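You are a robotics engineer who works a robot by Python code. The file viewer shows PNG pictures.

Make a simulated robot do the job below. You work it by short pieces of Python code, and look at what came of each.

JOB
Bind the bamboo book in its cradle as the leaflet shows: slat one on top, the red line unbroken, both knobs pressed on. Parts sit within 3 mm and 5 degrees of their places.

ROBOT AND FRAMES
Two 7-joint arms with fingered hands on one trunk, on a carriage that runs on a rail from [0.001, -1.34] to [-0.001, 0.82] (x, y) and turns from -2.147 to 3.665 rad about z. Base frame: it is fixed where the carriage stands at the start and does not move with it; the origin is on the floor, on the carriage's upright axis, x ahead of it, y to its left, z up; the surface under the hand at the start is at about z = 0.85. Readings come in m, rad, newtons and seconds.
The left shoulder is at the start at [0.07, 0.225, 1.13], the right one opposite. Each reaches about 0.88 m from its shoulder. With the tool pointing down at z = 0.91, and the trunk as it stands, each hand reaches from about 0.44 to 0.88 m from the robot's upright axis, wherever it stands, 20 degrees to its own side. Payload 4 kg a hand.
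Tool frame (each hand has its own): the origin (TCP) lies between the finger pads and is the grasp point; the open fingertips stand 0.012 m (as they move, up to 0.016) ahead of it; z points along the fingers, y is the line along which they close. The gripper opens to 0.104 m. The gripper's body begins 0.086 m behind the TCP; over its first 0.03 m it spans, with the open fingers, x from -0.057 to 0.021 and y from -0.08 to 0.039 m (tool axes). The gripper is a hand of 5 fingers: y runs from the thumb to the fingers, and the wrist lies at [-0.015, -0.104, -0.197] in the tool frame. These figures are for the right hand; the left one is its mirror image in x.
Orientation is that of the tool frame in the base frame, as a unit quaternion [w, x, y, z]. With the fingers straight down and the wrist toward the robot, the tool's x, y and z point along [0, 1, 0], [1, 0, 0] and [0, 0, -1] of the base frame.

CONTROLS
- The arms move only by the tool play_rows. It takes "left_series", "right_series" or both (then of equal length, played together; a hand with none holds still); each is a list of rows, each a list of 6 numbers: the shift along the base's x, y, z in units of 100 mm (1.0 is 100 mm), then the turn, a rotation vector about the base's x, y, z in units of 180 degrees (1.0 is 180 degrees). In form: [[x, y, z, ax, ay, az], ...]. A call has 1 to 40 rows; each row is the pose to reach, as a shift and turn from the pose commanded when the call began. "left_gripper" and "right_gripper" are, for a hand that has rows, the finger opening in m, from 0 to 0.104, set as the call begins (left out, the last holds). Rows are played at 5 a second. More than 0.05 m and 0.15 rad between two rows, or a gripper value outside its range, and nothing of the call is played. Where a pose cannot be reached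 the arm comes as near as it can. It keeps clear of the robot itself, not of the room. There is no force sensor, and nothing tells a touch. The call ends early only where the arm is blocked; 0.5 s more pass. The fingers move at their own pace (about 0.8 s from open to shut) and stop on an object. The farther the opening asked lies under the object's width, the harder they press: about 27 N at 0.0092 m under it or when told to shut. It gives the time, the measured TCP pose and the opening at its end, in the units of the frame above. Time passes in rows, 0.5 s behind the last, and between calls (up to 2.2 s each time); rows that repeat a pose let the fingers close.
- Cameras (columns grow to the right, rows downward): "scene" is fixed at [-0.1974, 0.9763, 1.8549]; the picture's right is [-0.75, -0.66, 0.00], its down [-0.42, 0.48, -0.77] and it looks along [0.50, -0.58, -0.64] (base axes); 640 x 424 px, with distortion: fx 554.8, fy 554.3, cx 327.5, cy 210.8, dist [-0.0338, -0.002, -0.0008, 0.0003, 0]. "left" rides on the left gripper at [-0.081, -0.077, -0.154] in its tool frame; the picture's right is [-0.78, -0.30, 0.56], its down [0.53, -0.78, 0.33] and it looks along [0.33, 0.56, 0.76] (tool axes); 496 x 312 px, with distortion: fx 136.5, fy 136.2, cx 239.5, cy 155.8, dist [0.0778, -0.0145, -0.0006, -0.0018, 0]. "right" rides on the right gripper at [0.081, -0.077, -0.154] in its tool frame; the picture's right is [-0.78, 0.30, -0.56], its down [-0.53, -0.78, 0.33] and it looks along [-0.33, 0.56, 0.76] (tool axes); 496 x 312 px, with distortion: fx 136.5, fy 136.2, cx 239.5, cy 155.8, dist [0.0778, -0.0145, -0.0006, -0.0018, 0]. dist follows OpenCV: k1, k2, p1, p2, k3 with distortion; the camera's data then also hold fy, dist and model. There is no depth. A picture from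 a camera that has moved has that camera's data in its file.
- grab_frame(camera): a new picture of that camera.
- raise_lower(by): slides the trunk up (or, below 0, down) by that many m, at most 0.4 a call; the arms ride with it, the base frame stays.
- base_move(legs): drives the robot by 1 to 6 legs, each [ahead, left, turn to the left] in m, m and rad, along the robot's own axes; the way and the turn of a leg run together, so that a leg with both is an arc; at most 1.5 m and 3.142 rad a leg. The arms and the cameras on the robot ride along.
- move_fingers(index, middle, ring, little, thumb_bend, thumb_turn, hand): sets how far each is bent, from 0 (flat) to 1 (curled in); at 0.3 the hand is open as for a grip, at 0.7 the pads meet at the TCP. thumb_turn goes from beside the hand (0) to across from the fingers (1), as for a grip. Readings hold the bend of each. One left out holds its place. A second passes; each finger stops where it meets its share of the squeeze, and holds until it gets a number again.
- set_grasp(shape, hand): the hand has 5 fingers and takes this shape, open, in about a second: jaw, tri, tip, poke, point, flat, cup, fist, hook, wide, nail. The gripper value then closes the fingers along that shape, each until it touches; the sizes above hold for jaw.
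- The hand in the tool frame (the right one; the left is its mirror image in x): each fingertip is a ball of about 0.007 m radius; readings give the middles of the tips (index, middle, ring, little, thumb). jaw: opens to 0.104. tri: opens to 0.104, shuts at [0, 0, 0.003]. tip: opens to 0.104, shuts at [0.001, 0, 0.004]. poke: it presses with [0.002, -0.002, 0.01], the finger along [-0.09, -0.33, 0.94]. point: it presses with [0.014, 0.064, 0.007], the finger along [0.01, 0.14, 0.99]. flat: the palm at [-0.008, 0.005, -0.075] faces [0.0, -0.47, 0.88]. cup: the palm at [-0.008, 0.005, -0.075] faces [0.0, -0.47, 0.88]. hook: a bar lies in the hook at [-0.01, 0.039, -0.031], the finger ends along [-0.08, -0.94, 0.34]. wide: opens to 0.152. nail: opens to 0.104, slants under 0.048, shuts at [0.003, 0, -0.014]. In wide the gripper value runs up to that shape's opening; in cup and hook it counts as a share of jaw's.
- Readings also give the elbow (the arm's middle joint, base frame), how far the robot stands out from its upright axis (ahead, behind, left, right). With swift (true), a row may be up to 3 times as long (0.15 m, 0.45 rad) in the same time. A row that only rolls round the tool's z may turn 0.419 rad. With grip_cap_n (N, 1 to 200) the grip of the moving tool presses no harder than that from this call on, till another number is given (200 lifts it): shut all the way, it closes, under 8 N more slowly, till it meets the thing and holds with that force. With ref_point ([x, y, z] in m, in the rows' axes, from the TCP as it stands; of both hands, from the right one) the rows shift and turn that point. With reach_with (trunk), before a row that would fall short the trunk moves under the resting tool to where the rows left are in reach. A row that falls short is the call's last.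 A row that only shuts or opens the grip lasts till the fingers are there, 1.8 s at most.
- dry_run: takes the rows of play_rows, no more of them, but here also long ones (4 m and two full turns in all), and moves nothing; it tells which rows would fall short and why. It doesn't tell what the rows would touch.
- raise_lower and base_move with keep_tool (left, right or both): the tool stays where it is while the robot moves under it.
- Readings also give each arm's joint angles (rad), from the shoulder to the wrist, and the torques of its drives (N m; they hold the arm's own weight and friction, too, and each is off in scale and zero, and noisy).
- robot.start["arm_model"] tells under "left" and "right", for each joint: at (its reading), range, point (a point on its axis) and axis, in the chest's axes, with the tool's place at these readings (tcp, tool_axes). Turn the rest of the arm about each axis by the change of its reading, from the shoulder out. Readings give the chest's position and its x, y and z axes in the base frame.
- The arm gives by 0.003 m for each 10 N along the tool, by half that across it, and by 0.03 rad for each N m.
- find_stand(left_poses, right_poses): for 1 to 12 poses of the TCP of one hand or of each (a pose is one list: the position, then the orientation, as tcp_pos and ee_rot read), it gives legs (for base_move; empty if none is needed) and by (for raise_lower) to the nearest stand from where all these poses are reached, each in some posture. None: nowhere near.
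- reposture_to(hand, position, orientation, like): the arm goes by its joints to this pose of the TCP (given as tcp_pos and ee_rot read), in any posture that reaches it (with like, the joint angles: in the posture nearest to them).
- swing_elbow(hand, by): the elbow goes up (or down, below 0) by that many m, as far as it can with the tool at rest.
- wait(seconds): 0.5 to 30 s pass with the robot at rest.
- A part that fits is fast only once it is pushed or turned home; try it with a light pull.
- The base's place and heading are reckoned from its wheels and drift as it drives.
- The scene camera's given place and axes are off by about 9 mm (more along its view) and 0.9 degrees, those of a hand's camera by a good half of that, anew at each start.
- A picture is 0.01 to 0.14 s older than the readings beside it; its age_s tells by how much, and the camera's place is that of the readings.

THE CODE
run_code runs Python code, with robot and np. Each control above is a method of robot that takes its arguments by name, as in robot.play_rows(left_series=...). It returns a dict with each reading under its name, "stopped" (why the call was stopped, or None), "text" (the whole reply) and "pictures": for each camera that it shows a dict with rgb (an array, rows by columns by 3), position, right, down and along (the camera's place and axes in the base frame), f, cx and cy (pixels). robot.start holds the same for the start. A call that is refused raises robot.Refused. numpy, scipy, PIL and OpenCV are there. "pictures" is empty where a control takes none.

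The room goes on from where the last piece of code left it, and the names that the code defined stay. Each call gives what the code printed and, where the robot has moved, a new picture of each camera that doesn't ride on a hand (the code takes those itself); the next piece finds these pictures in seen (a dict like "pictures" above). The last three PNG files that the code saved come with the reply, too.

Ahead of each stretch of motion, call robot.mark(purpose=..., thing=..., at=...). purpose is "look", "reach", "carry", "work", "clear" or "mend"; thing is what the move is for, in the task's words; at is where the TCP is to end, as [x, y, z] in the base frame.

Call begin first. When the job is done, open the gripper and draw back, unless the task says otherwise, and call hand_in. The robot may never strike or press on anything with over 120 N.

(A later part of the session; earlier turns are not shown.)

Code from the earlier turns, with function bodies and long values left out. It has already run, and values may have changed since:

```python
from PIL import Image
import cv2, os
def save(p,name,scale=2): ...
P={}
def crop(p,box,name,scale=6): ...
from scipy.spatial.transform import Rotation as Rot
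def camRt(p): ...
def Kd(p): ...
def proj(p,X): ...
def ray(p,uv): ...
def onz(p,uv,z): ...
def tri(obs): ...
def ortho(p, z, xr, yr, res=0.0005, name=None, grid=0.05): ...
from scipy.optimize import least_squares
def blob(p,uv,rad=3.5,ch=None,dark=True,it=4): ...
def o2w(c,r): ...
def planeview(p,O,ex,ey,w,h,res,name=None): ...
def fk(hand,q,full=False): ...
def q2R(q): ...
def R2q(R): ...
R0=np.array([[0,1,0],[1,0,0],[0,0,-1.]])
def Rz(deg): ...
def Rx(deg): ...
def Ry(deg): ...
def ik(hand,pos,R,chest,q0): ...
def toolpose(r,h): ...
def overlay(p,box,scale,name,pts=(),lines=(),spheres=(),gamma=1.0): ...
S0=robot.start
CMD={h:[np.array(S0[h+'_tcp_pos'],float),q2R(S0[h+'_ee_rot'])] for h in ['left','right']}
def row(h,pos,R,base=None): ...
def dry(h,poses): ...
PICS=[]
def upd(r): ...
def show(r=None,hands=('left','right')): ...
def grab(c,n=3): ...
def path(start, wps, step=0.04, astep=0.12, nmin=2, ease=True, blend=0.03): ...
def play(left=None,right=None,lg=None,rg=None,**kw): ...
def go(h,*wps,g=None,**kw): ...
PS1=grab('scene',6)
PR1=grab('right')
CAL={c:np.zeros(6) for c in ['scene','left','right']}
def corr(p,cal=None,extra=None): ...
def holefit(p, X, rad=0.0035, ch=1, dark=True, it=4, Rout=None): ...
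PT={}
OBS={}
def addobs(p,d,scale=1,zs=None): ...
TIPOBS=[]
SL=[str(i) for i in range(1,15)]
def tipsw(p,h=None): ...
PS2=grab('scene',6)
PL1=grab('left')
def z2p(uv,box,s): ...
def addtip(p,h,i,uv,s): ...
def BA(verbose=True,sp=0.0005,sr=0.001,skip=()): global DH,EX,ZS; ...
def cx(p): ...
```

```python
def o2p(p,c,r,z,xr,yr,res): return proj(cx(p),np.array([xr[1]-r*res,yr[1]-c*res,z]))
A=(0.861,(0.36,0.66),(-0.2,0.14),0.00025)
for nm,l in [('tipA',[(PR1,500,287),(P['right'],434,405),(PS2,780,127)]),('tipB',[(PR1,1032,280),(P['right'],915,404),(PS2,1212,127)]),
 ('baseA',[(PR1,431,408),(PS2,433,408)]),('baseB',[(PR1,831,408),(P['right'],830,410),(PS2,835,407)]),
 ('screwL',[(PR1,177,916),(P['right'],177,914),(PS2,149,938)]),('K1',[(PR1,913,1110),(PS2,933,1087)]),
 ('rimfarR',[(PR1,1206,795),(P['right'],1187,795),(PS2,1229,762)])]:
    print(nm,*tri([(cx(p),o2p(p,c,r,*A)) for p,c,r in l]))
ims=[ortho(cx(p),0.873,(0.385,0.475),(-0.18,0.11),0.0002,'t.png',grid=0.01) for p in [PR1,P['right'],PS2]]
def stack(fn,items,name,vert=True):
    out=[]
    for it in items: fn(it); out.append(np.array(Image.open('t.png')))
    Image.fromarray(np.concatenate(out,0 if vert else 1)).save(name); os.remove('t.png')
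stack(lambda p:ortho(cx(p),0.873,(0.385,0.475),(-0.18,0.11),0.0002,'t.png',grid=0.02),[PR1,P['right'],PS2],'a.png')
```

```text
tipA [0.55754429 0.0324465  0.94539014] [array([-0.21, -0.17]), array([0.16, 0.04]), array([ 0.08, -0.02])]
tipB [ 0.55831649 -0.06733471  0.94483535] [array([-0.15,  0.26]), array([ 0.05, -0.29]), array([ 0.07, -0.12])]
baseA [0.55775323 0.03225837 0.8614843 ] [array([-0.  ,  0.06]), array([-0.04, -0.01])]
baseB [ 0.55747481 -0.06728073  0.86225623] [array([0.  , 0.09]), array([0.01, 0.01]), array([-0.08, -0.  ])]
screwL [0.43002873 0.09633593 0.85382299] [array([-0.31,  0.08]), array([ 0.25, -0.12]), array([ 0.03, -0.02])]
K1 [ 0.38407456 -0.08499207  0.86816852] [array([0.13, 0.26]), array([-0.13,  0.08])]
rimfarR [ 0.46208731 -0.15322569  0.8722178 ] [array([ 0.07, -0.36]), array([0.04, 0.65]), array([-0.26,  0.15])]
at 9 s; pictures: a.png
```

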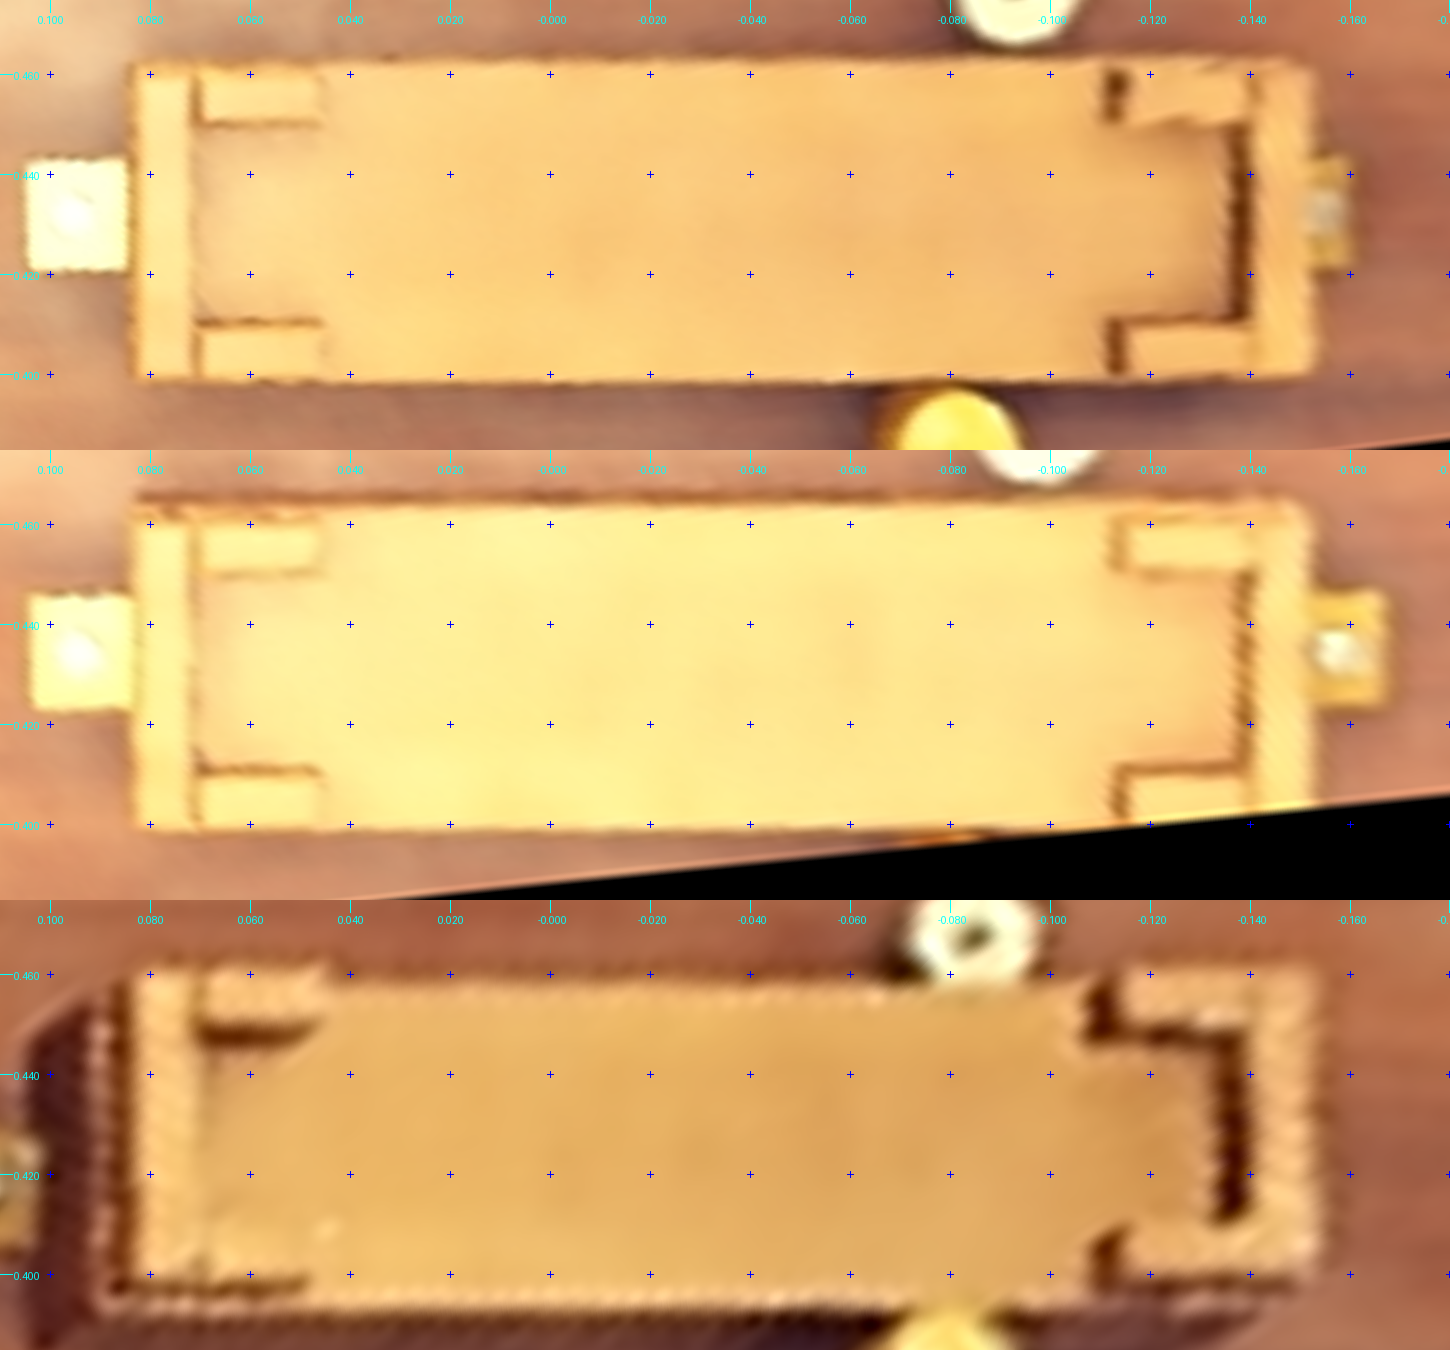

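```python
r=go('right',((0.5555,0.0005,0.99),R0),((0.5555,0.0005,0.888),R0),g=0.044,step=0.035); show(hands=['right'])
PR2=grab('right'); PS3=grab('scene',4)
t,R=toolpose(r,'right'); Rc,c=camRt(PR2); print('mount',np.round(R.T@(c-t),4))
def autoobs(p,keys,maxd=2.0,quiet=False):
    pc=corr(p); out={}
    for k in keys:
        uv=proj(pc,PT[k]); b=holefit(p,PT[k],ch=0 if k[0]=='F' else 1)
        if b is not None and np.linalg.norm(b-uv)<maxd: OBS[(p['id'],k)]=b; out[k]=np.round(b-uv,2).tolist()
    if not quiet: print(out)
    return out
def rect(c,L,W,yaw=0,z=None):
    c=np.array(c,float); R=Rz(yaw); return np.array([c+R@np.array([a*W/2,b*L/2,0]) for a,b in[(1,1),(1,-1),(-1,-1),(-1,1),(1,1)]])
overlay(corr(PR2),(0,0,330,312),4,'a.png',pts=[PT[k] for k in PT],spheres=[(x,0.007) for x in tipsw(PR2)],lines=[rect((0.5578,-0.0175,0.8615),0.21,0.038)]);
```

```text
right tcp [5.584e-01 8.000e-04 8.878e-01] err mm [ 2.9  0.3 -0.2] rot err deg [0.   0.   0.08] w 0.0443
   tips [[0.0087, 0.0288, 0.0042], [-0.0092, 0.0286, 0.0049], [-0.0246, -0.0073, -0.0552], [-0.0353, -0.0081, -0.0612], [-0.0001, -0.0295, 0.003]] bend [0.53, 0.53, 0.95, 0.96, 0.52, 1.0]
   q [1.145, 0.316, -1.707, 1.59, -2.662, 1.244, -1.593] tau [16.88, -0.4, 8.01, 2.44, -0.6, -0.55, 0.17] elbow [0.3697, -0.3121, 1.1714]
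t 10.7 chest [0.0006, 0.0001, 1.31]
mount [ 0.0821 -0.0788 -0.1537]
at 11 s; pictures: scene, a.png
```

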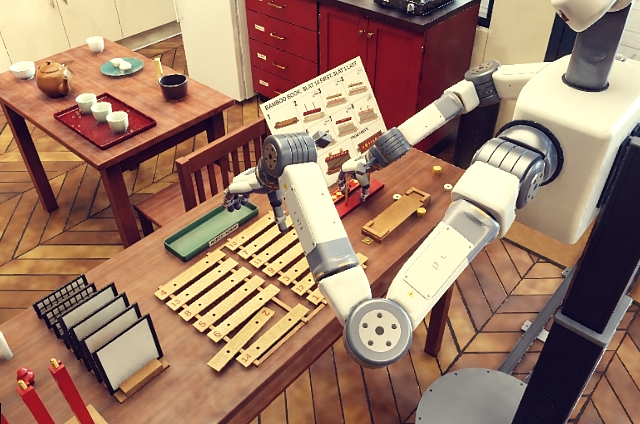

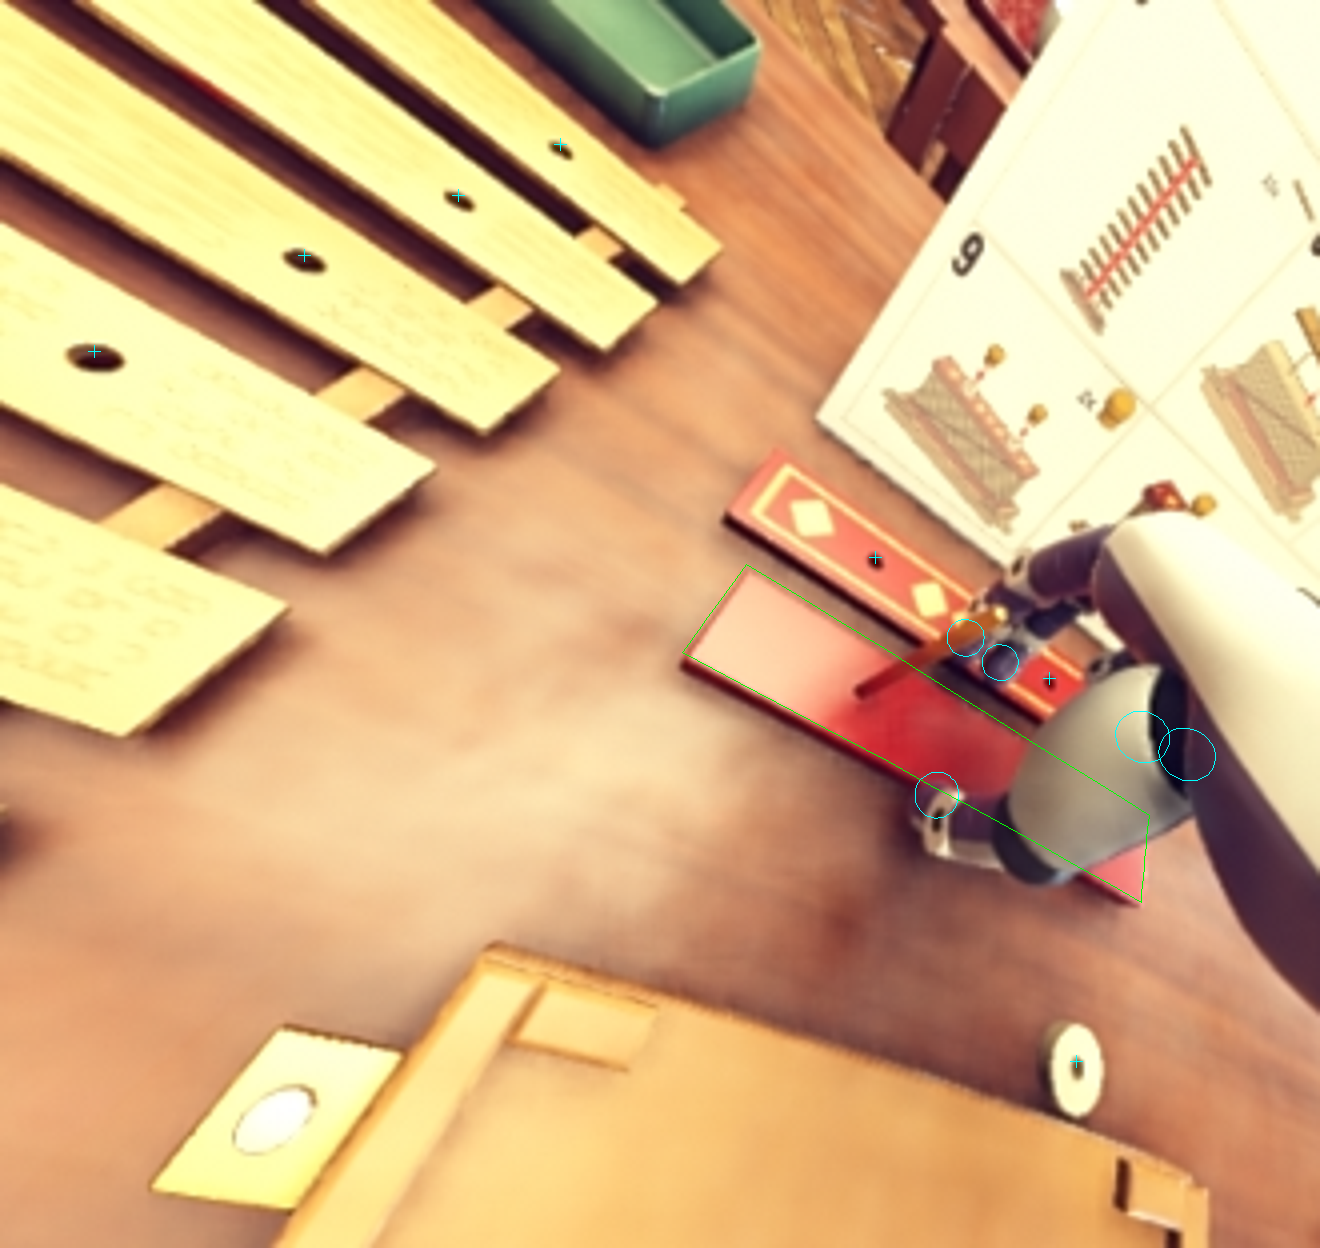

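```python
addobs(PR2,{'10b':(561,149),'7b':(459,200),'11b':(305,260),'9b':(96,357),'Fa':(876,561),'Fb':(1050,684),'W1':(1077,1066)},4)
BA(sp=0.001,sr=0.001)
P['right']['cmd']=np.array(S0['right_tcp_pos']); PR1['cmd']=np.array([0.545,0,1.04]); PR2['cmd']=np.array([0.5555,0.0005,0.888])
for p in [P['right'],PR1,PR2]:
    r=p['r']; pf,Rf=fk('right',r['right_joint angles']); ch=np.array([0,0,1.13 if p is P['right'] else 1.31])
    print('cam given-cmd',np.round((p['position']-p['cmd'])*1000,1),'cam BA-cmd',np.round((cx(p)['position']-p['cmd'])*1000,1),'tcp-cmd',np.round((np.array(r['right_tcp_pos'])-p['cmd'])*1000,1),'fk-cmd',np.round((pf+ch-p['cmd'])*1000,1),np.round(Rot.from_matrix(Rf@R0.T).as_rotvec()*1000,1),np.round(Rot.from_matrix(camRt(p)[0].T@camRt(P['right'])[0]).as_rotvec()*1000,1))
```

```text
0 scene 25 rms 0.06 worst 1b 0.19 ex 
1 left 29 rms 0.06 worst 10a 0.21 ex [ 0.  -0.1  0.1  0.1  0.1 -0.3]
2 right 10 rms 0.07 worst Fa 0.27 ex [ 0.3 -0.4 -0.1  1.   0.6 -0.2]
3 scene 3 rms 0.1 worst 11b 0.18 ex 
4 right 12 rms 0.04 worst 9b 0.08 ex [ 0.5 -0.  -0.4 -0.3 -0.1 -0.1]
7 right 7 rms 0.03 worst 9b 0.07 ex [-0.9  0.3  0.4 -0.1 -1.3  0.3]
tip 4 [-1.01 -0.08]; tip 4 [-0.54  0.06]; tip 4 [0.41 0.36]; tip 5 [-0.05 -0.19]; tip 5 [0.07 0.12]; tip 5 [-0.08 -0.5 ]; tip 1 [0.14 0.39]; tip 1 [0.44 0.28]; tip 1 [0.25 0.29]; tip 1 [-1.02 -1.09]; tip 2 [ 0.17 -0.12]; tip 2 [-0.04  0.26]; tip 2 [-0.05  1.06]; tip 2 [0.05 0.15]; 
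scene [-3.1  0.1 -0.4  3.6  2.5  4.9] sd [1.3 2.  1.8 3.  2.1 3.5]
left [-0.7 -1.7  0.9 -2.  -1.5  2.2] sd [2.4 1.9 2.  0.9 0.9 1.3]
right [ 5.2 -0.  -4.1 -1.2  2.3 -1.9] sd [2.  2.  2.  0.7 0.7 1.3]
zs 0.8622 0.0016 d 0.10024 0.0003
cam given-cmd [-74.2  82.2 152.7] cam BA-cmd [-77.7  81.5 153.2] tcp-cmd [0. 0. 0.] fk-cmd [ 1.2  0.1 -1.5] [-0.7 -0.3  3.6] [0. 0. 0.]
cam given-cmd [-74.6  80.6 152.4] cam BA-cmd [-77.8  81.3 152.3] tcp-cmd [ 1.2 -1.2 -1.8] fk-cmd [ 1.1 -1.  -0.6] [-0.8  0.8 -0.1] [-0.1  0.3  0.6]
cam given-cmd [-76.   82.3 153.5] cam BA-cmd [-78.1  83.4 153.6] tcp-cmd [ 2.9  0.3 -0.2] fk-cmd [1.5 0.3 0.5] [ 0.3 -0.   2.5] [-0.6  1.3 -0.3]
at 11 s; pictures: none, as the robot has not moved
```

```python
r=go('right',((0.5548,-0.001,0.8645),R0),step=0.015); show(hands=['right'])
r=play(rg=0.0,grip_cap_n=15); show(hands=['right'])
PR3=grab('right'); PS4=grab('scene',4)
overlay(corr(PR3),(150,90,310,250),7,'a.png',pts=[PT[k] for k in PT],spheres=[(x,0.007) for x in tipsw(PR3)],lines=[rect((0.5578,-0.0175,0.8615),0.21,0.038)]);
crop(PS4,(310,130,410,230),'b.png',9)
```

```text
right tcp [ 0.5575 -0.0011  0.8651] err mm [ 2.7 -0.1  0.6] rot err deg [ 0.08 -0.41  0.  ] w 0.0438
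   tips [[0.0087, 0.0288, 0.0042], [-0.0096, 0.0267, 0.0029], [-0.0246, -0.0073, -0.0552], [-0.0353, -0.0081, -0.0612], [-0.0001, -0.0295, 0.003]] bend [0.53, 0.55, 0.95, 0.96, 0.52, 1.0]
   q [1.112, 0.307, -1.728, 1.545, -2.702, 1.203, -1.576] tau [15.3, -1.11, 6.39, 2.35, -0.38, -0.48, 0.23] elbow [0.3655, -0.3097, 1.1607]
t 12.0 chest [-0.0012, -0.0002, 1.3097]
right tcp [ 0.557  -0.0026  0.8628] err mm [ 2.2 -1.6 -1.7] rot err deg [0. 0. 0.] w 0.0316
   tips [[0.0088, 0.0234, 0.0041], [-0.008, 0.0224, 0.0037], [-0.0248, -0.0072, -0.0609], [-0.0362, -0.008, -0.0671], [0.0001, -0.025, 0.0033]] bend [0.57, 0.58, 0.99, 1.0, 0.57, 1.0]
   q [1.11, 0.307, -1.728, 1.543, -2.698, 1.201, -1.578] tau [16.41, -0.68, 7.01, 3.3, -0.25, -0.44, 0.17] elbow [0.3613, -0.3079, 1.1588]
t 13.3 chest [0.0001, -0.0006, 1.3086]
at 13 s; pictures: scene, a.png, b.png
```

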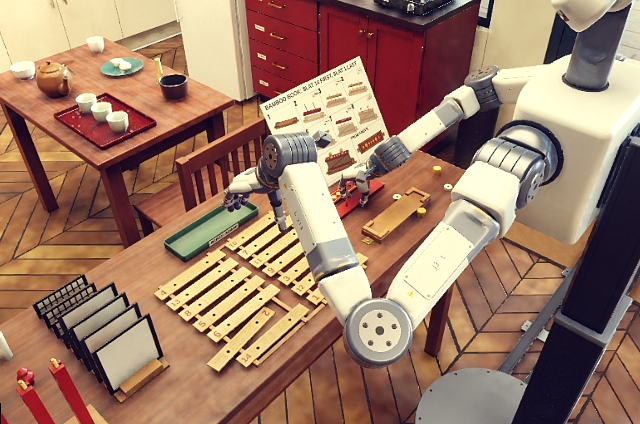

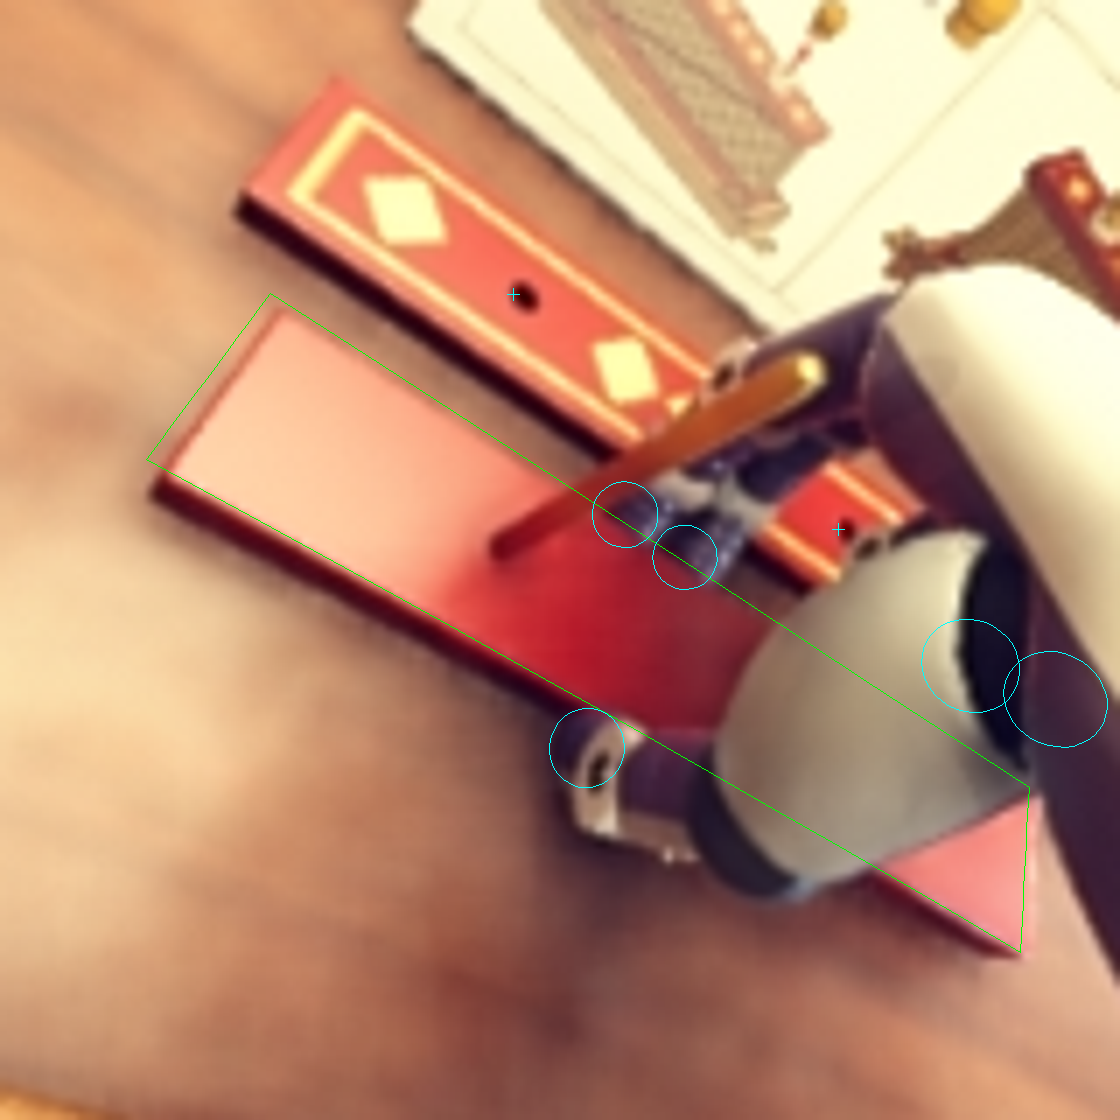

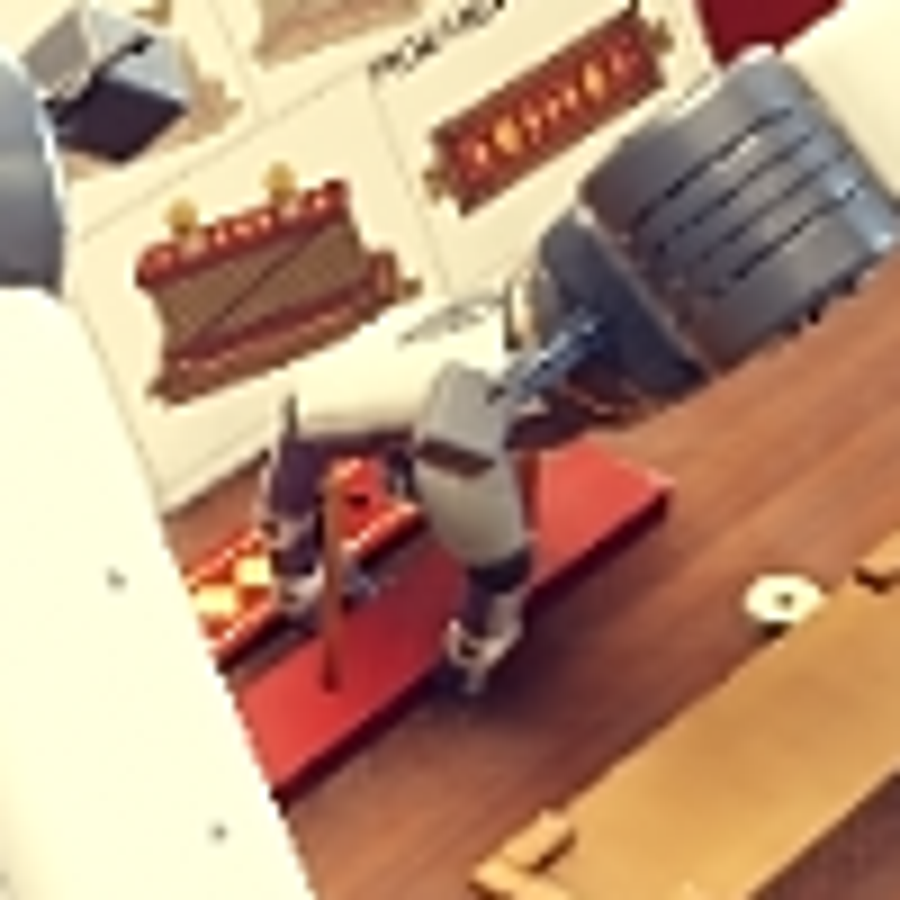

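```python
print(autoobs(PR3,['10b','7b','11b','9b','Fa','W1'],3.5))
def reloc(p,keys=None,sp=0.002,sr=0.0012,extra=(),quiet=False):
    keys=[k for (i,k) in OBS if i==p['id']] if keys is None else keys
    X=np.array([PT[k] for k in keys]+[e[0] for e in extra]); U=np.array([OBS[(p['id'],k)] for k in keys]+[e[1] for e in extra])
    f=lambda e: np.r_[(proj(corr(p,None,e),X)-U).ravel()/0.12,e[:3]/sr,e[3:]/sp]
    s=least_squares(f,np.zeros(6),x_scale=0.001,loss='soft_l1',f_scale=2); EX[p['id']]=s.x
    if not quiet: print('reloc',p['id'],np.round(s.x*1000,1),'rms',(s.fun[:-6]*0.12).std().round(2),'n',len(X))
reloc(PR3)
print(np.round((cx(PR3)['position']-CMD['right'][0])*1000,1))
def post(b,h=0.0835): b=np.array(b); return np.array([b,b+[0,0,h]])
overlay(cx(PR3),(150,90,310,250),7,'a.png',pts=[PT[k] for k in PT],lines=[rect((0.5578,-0.0175,0.8615),0.21,0.037),post((0.5577,0.0323,0.8615))]);
ortho(cx(PR3),0.8612,(0.52,0.64),(-0.14,0.11),0.0002,'b.png',grid=0.01);
```

```text
{'10b': [2.16, 1.23], '7b': [2.55, 1.13], '11b': [3.11, 1.26], 'Fa': [1.56, 0.44], 'W1': [1.68, 1.15]}
{'10b': [2.16, 1.23], '7b': [2.55, 1.13], '11b': [3.11, 1.26], 'Fa': [1.56, 0.44], 'W1': [1.68, 1.15]}
reloc 9 [-1.5  1.1  0.7 -2.  -0.7  0. ] rms 0.08 n 5
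[-78.   82.5 152.8]
at 13 s; pictures: a.png, b.png
```

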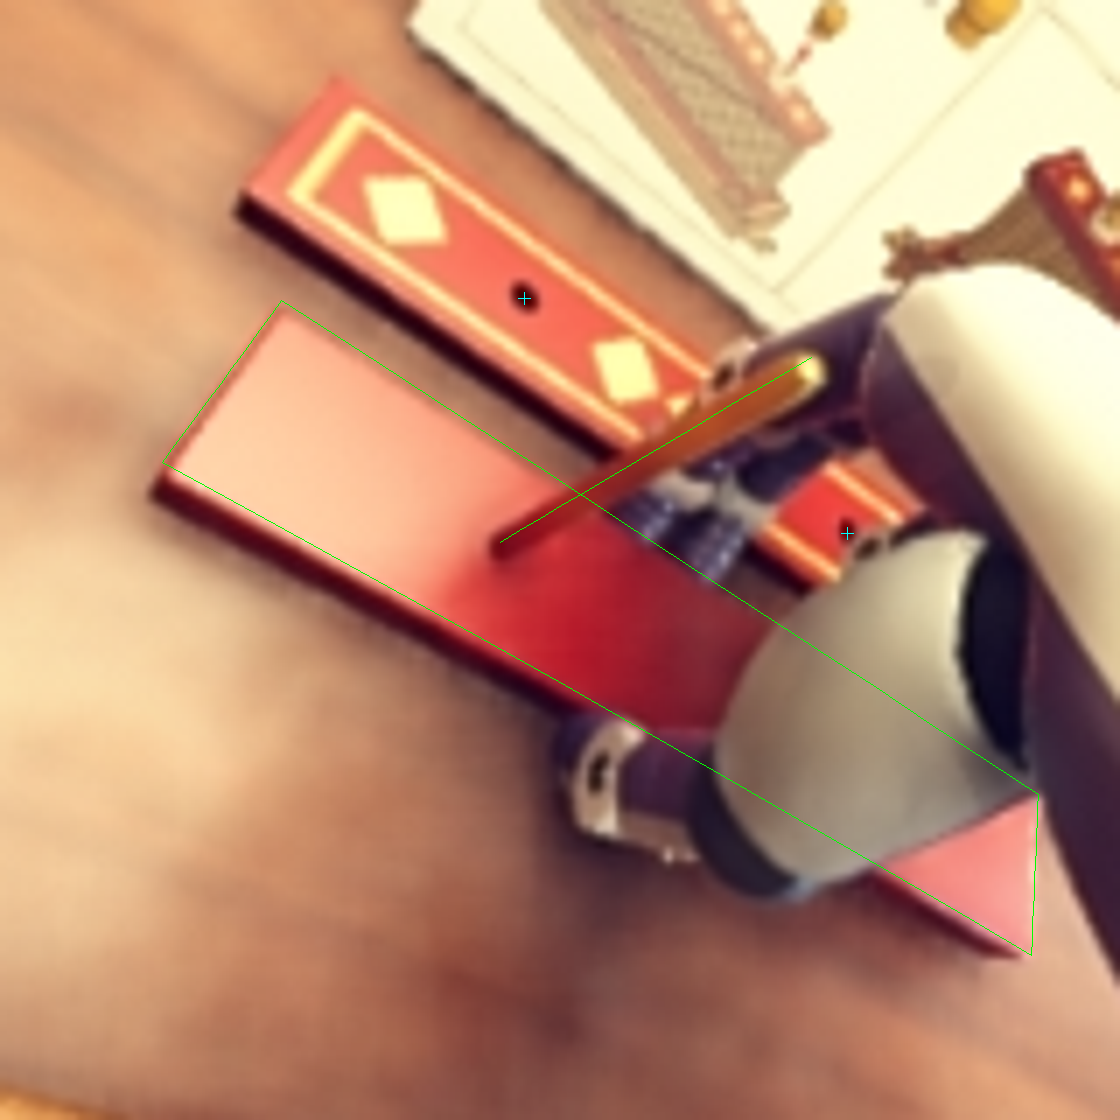

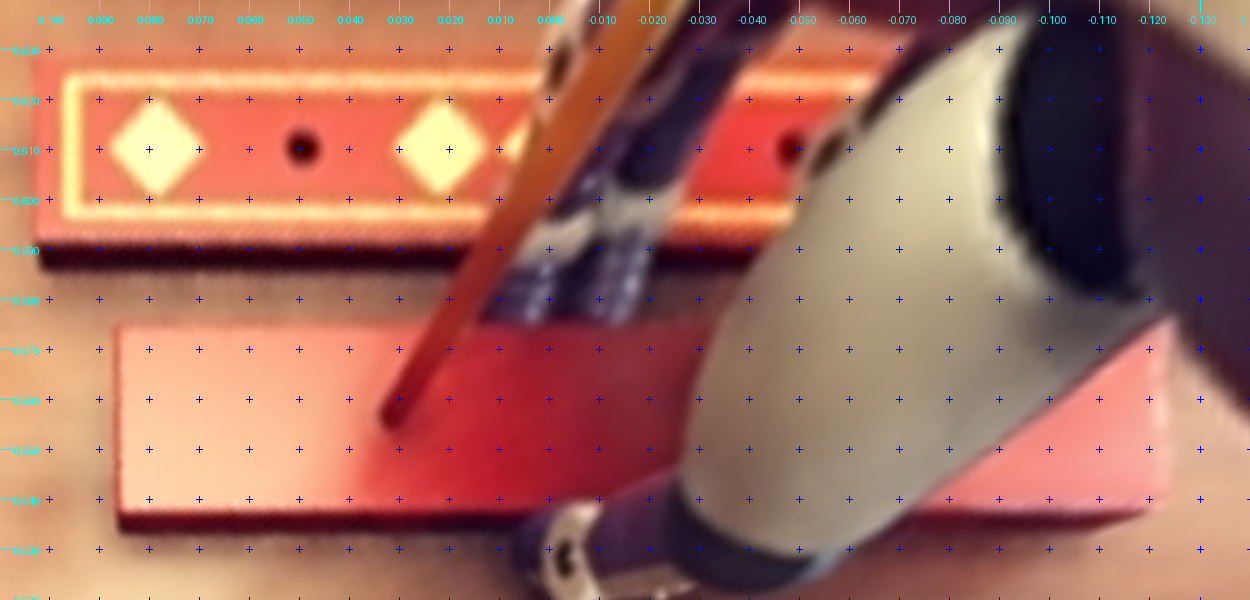

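```python
robot.mark(purpose='carry',thing='back cover with the posts, into the cradle',at=[0.429,-0.0175,0.88])
r=go('right',((0.5548,-0.001,0.905),R0),((0.4287,-0.0175,0.905),R0),((0.4287,-0.0175,0.8905),R0),step=0.022,blend=0.015); show(hands=['right'])
PR4=grab('right'); PS5=grab('scene',4)
def bycmd(p,off):
    # camera place from the commanded pose
    R,c=camRt(corr(p)); want=CMD[p['cam']][0]+off; Rc,_=camRt(p); e=np.zeros(6); e[3:]=Rc@(want-c); EX[p['id']]=e
bycmd(PR4,np.array([-0.078,0.0825,0.153]))
overlay(cx(PR4),(130,80,330,280),6,'a.png',pts=[PT[k] for k in PT],lines=[rect((0.4304,-0.0348,0.8875),0.21,0.0374),post((0.4304,0.0152,0.8875)),rect((0.4304,-0.0348,0.873),0.2115,0.0403)]);
crop(PS5,(345,150,445,250),'b.png',9)
```

```text
right tcp [ 0.4301 -0.0176  0.8884] err mm [ 1.4 -0.1 -2.1] rot err deg [0.16 0.   0.16] w 0.0321
   tips [[0.0088, 0.0234, 0.0041], [-0.008, 0.0224, 0.0037], [-0.0248, -0.005, -0.0659], [-0.0366, -0.006, -0.0705], [-0.0004, -0.025, 0.0025]] bend [0.58, 0.58, 1.0, 1.0, 0.57, 1.0]
   q [1.059, 0.424, -1.791, 2.004, -2.826, 1.506, -1.381] tau [14.5, -1.03, 7.0, 3.4, -0.77, -0.39, 0.19] elbow [0.3469, -0.3452, 1.1506]
t 15.8 chest [0.0002, -0.0005, 1.3087]
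at 16 s; pictures: scene, a.png, b.png
```

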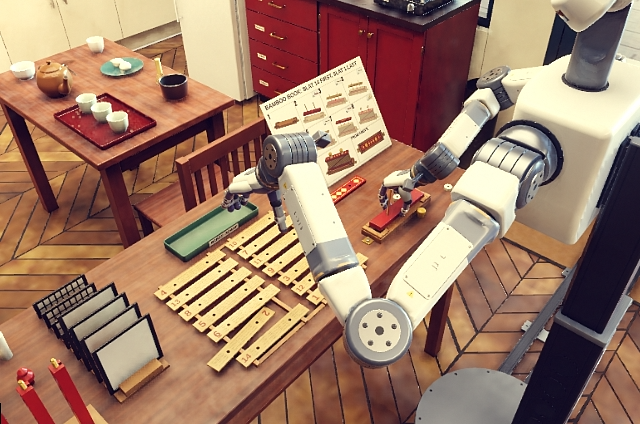

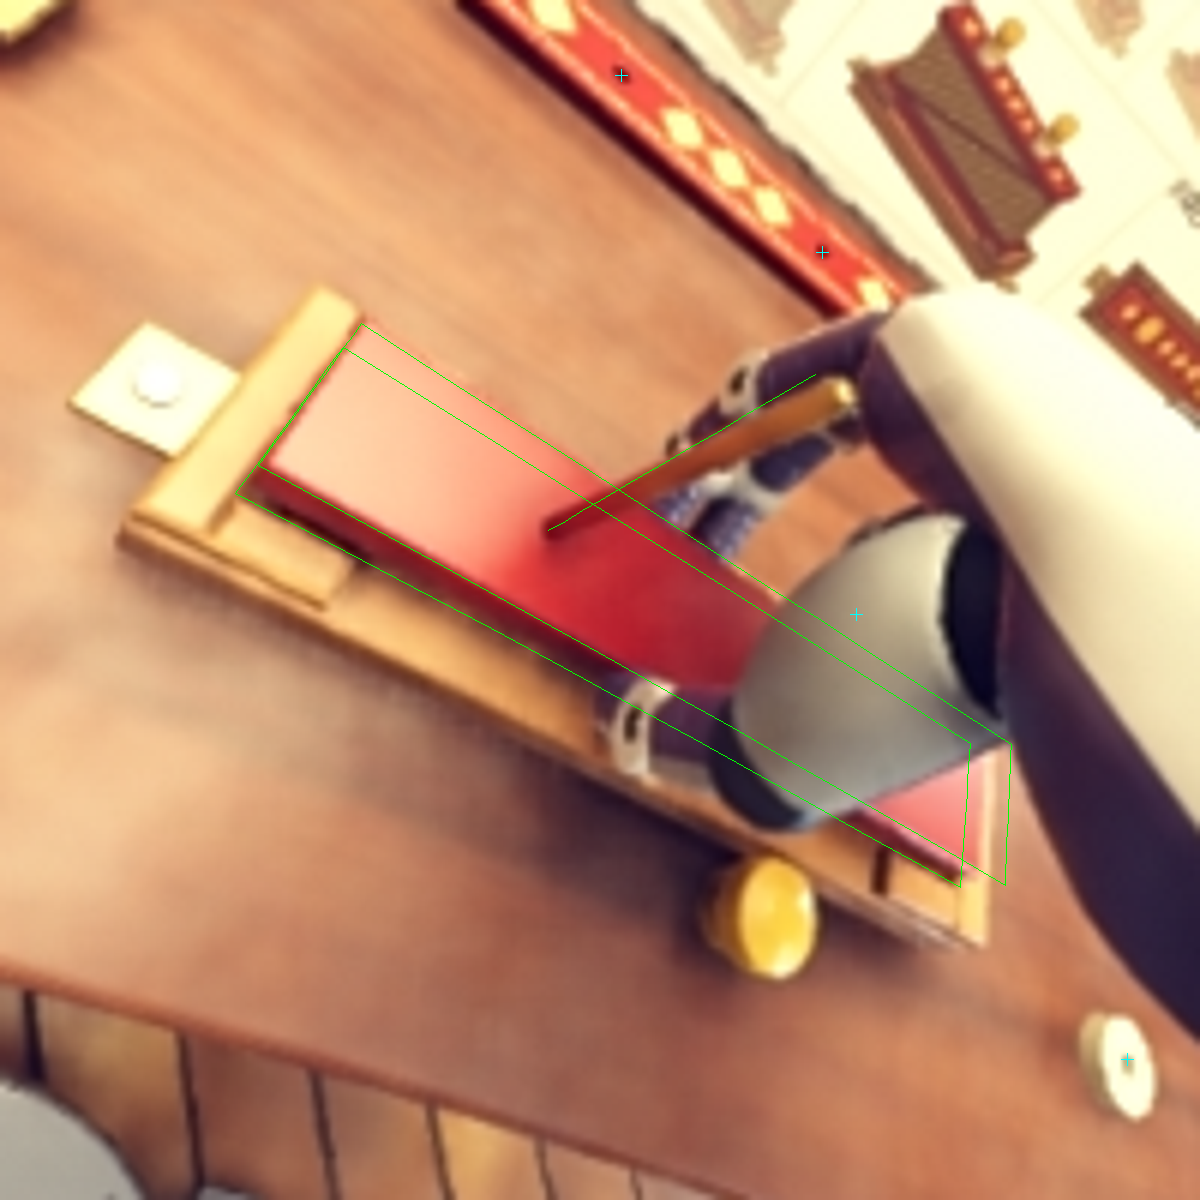

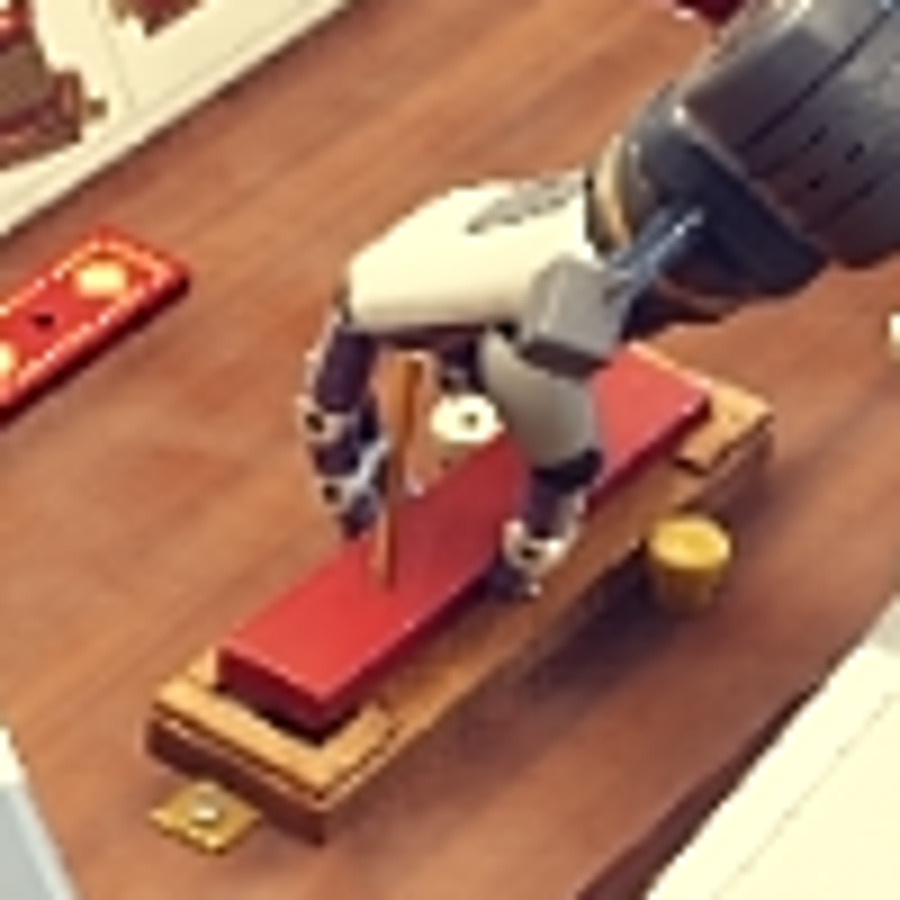

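```python
print(autoobs(PR4,['10b','7b','11b','9b','3b','Fa','Fb'],3.5))
reloc(PR4); print(np.round((cx(PR4)['position']-CMD['right'][0])*1000,1))
def fitpose(items,c0,sig=None):
    def f(x):
        R=Rot.from_rotvec(x[3:]).as_matrix()
        return np.concatenate([proj(cx(p),R@np.array(X)+x[:3])-uv for p,X,uv in items])
    s=least_squares(f,np.r_[c0,0,0,0],x_scale=0.001); print('pose',s.x[:3].round(4),np.degrees(s.x[3:]).round(2),s.fun.round(2)); return s.x[:3],Rot.from_rotvec(s.x[3:]).as_matrix()
w=0.0187;l=0.105
b1,b2=(130,80),(345,150)
c,R=fitpose([(PR4,(w,l,0),z2p((363,318),b1,6)),(PR4,(-w,l,0),z2p((264,463),b1,6)),(PR4,(-w,-l,0),z2p((978,872),b1,6)),(PR4,(0,0.05,0),z2p((549,526),b1,6)),(PR4,(0,0.05,0.0835),z2p((840,395),b1,6)),
 (PS5,(w,l,0),z2p((219,643),b2,9)),(PS5,(-w,l,0),z2p((320,700),b2,9)),(PS5,(-w,-l,0),z2p((708,401),b2,9)),(PS5,(0,0.05,0),z2p((385,582),b2,9))],(0.43,-0.035,0.887))
print('bottom corners',[(R@np.array([a*w,b*l,-0.01])+c).round(4) for a,b in[(1,1),(-1,1),(1,-1),(-1,-1)]])
def boxl(c,R,L,W,T): 
    return [np.array([c+R@np.array([a*W/2,b*L/2,z]) for a,b in[(1,1),(1,-1),(-1,-1),(-1,1),(1,1)]]) for z in (0,-T)]
overlay(cx(PR4),(130,110,310,250),8,'a.png',lines=boxl(c,R,0.21,0.0374,0.01)+[rect((0.4304,-0.0348,0.873),0.2115+0.024,0.0403+0.021)]);
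overlay(cx(PS5),(355,175,440,250),14,'b.png',lines=boxl(c,R,0.21,0.0374,0.01)+[rect((0.4304,-0.0348,0.873),0.2115+0.024,0.0403+0.021)]);
```

```text
{'7b': [0.51, 1.13], '11b': [0.88, 1.24], '9b': [0.94, 1.2], '3b': [1.13, 1.26], 'Fa': [0.25, 0.62], 'Fb': [0.13, 0.38]}
{'7b': [0.51, 1.13], '11b': [0.88, 1.24], '9b': [0.94, 1.2], '3b': [1.13, 1.26], 'Fa': [0.25, 0.62], 'Fb': [0.13, 0.38]}
reloc 11 [-0.9  0.2 -0.1 -0.4 -0.6 -0.7] rms 0.06 n 6
[-79.3  82.3 153.3]
pose [ 0.4305 -0.0348  0.885 ] [ 3.45 -0.5   0.91] [ 0.29 -0.26 -0.24 -0.1  -0.31 -0.15  0.18  0.42  0.1   0.    0.01  0.2
  0.26  0.06  0.49 -0.77 -0.57  0.68]
bottom corners [array([0.4476, 0.0709, 0.8815]), array([0.4102, 0.0703, 0.8812]), array([ 0.4509, -0.1387,  0.8689]), array([ 0.4135, -0.1393,  0.8686])]
at 16 s; pictures: a.png, b.png
```

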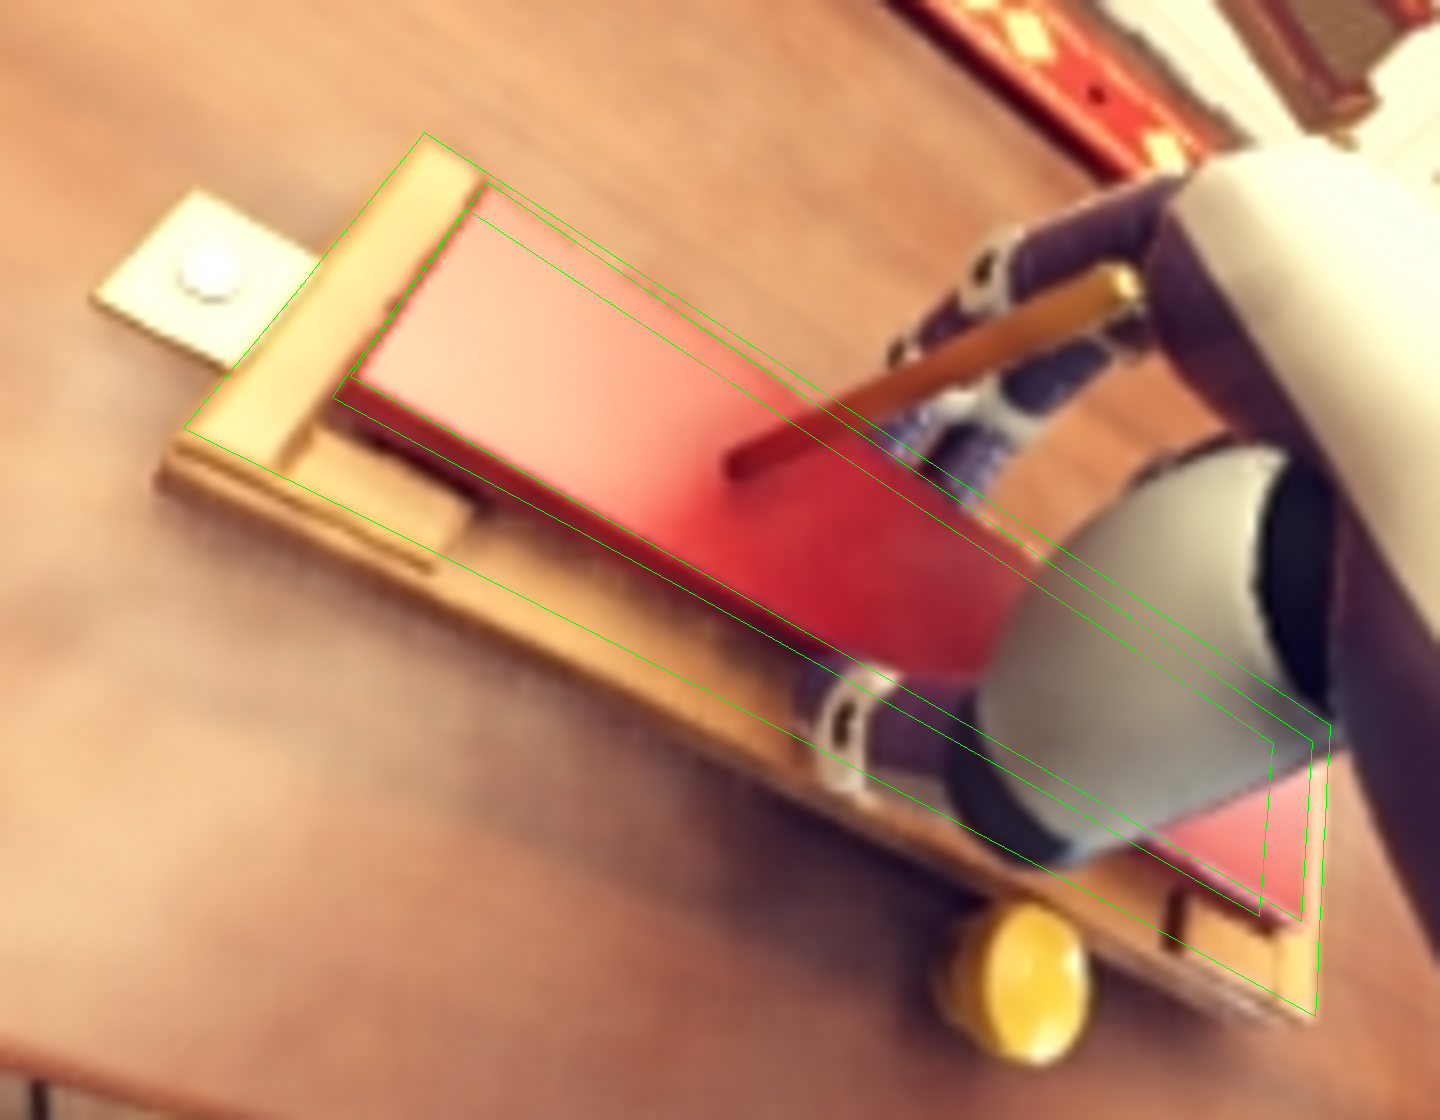

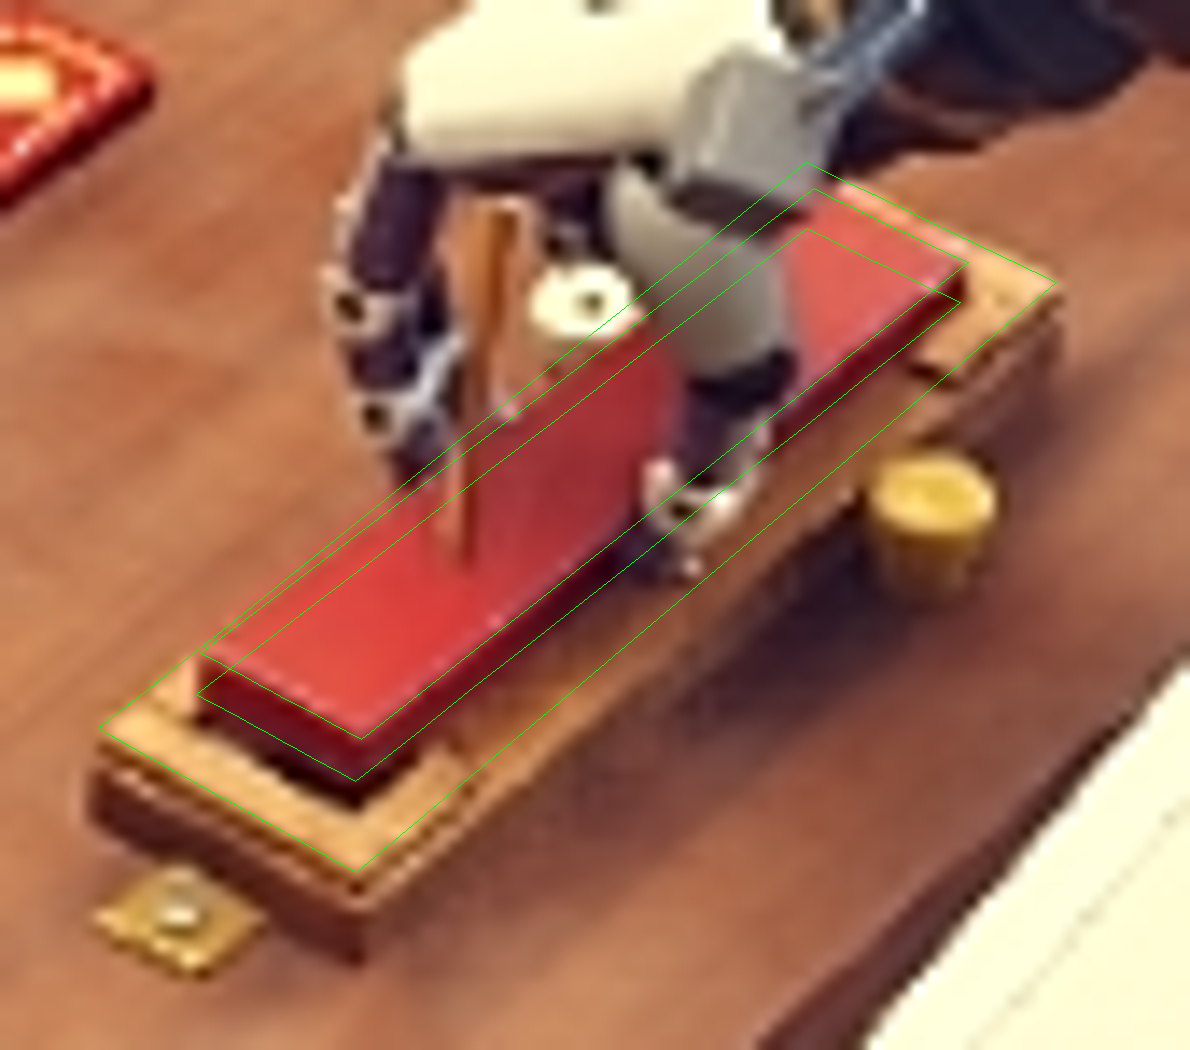

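```python
Rt=Rz(-0.7)@Rx(-1.5)@R0
r=go('right',((0.4298,-0.0183,0.8875),Rt),((0.4298,-0.0183,0.8805),Rt),step=0.004,blend=0.002); show(hands=['right'])
PR5=grab('right'); PS6=grab('scene',4)
bycmd(PR5,np.array([-0.0793,0.0823,0.153])); EX.pop(PR5['id'])
print(autoobs(PR5,['10b','7b','11b','9b','3b','Fa','Fb'],3.5)); reloc(PR5)
L=boxl(np.array([0.4304,-0.0348,0.877]),np.eye(3),0.21,0.0374,0.004)+[post((0.4304,0.0152,0.877))]
overlay(cx(PR5),(130,110,310,250),8,'a.png',lines=L);
overlay(cx(PS6),(355,175,440,250),14,'b.png',lines=L);
```

```text
right tcp [ 0.4313 -0.0189  0.8822] err mm [ 1.5 -0.6  1.7] rot err deg [0.28 0.07 0.21] w 0.0321
   tips [[0.0088, 0.0234, 0.0041], [-0.008, 0.0224, 0.0037], [-0.0248, -0.005, -0.0659], [-0.0366, -0.006, -0.0705], [-0.0004, -0.025, 0.0025]] bend [0.58, 0.58, 1.0, 1.0, 0.57, 1.0]
   q [1.054, 0.405, -1.799, 1.974, -2.826, 1.517, -1.382] tau [13.49, -0.27, 5.77, 3.15, -0.63, -0.57, 0.22] elbow [0.3486, -0.3413, 1.1482]
t 16.9 chest [-0.0002, -0.0006, 1.3087]
{'9b': [0.97, 0.9], '3b': [1.55, 1.03], 'Fa': [-0.01, 0.4], 'Fb': [-0.21, -0.01]}
{'9b': [0.97, 0.9], '3b': [1.55, 1.03], 'Fa': [-0.01, 0.4], 'Fb': [-0.21, -0.01]}
reloc 13 [ 0.2 -0.4  0.  -0.   0.2 -1.5] rms 0.08 n 4
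at 17 s; pictures: scene, a.png, b.png
```

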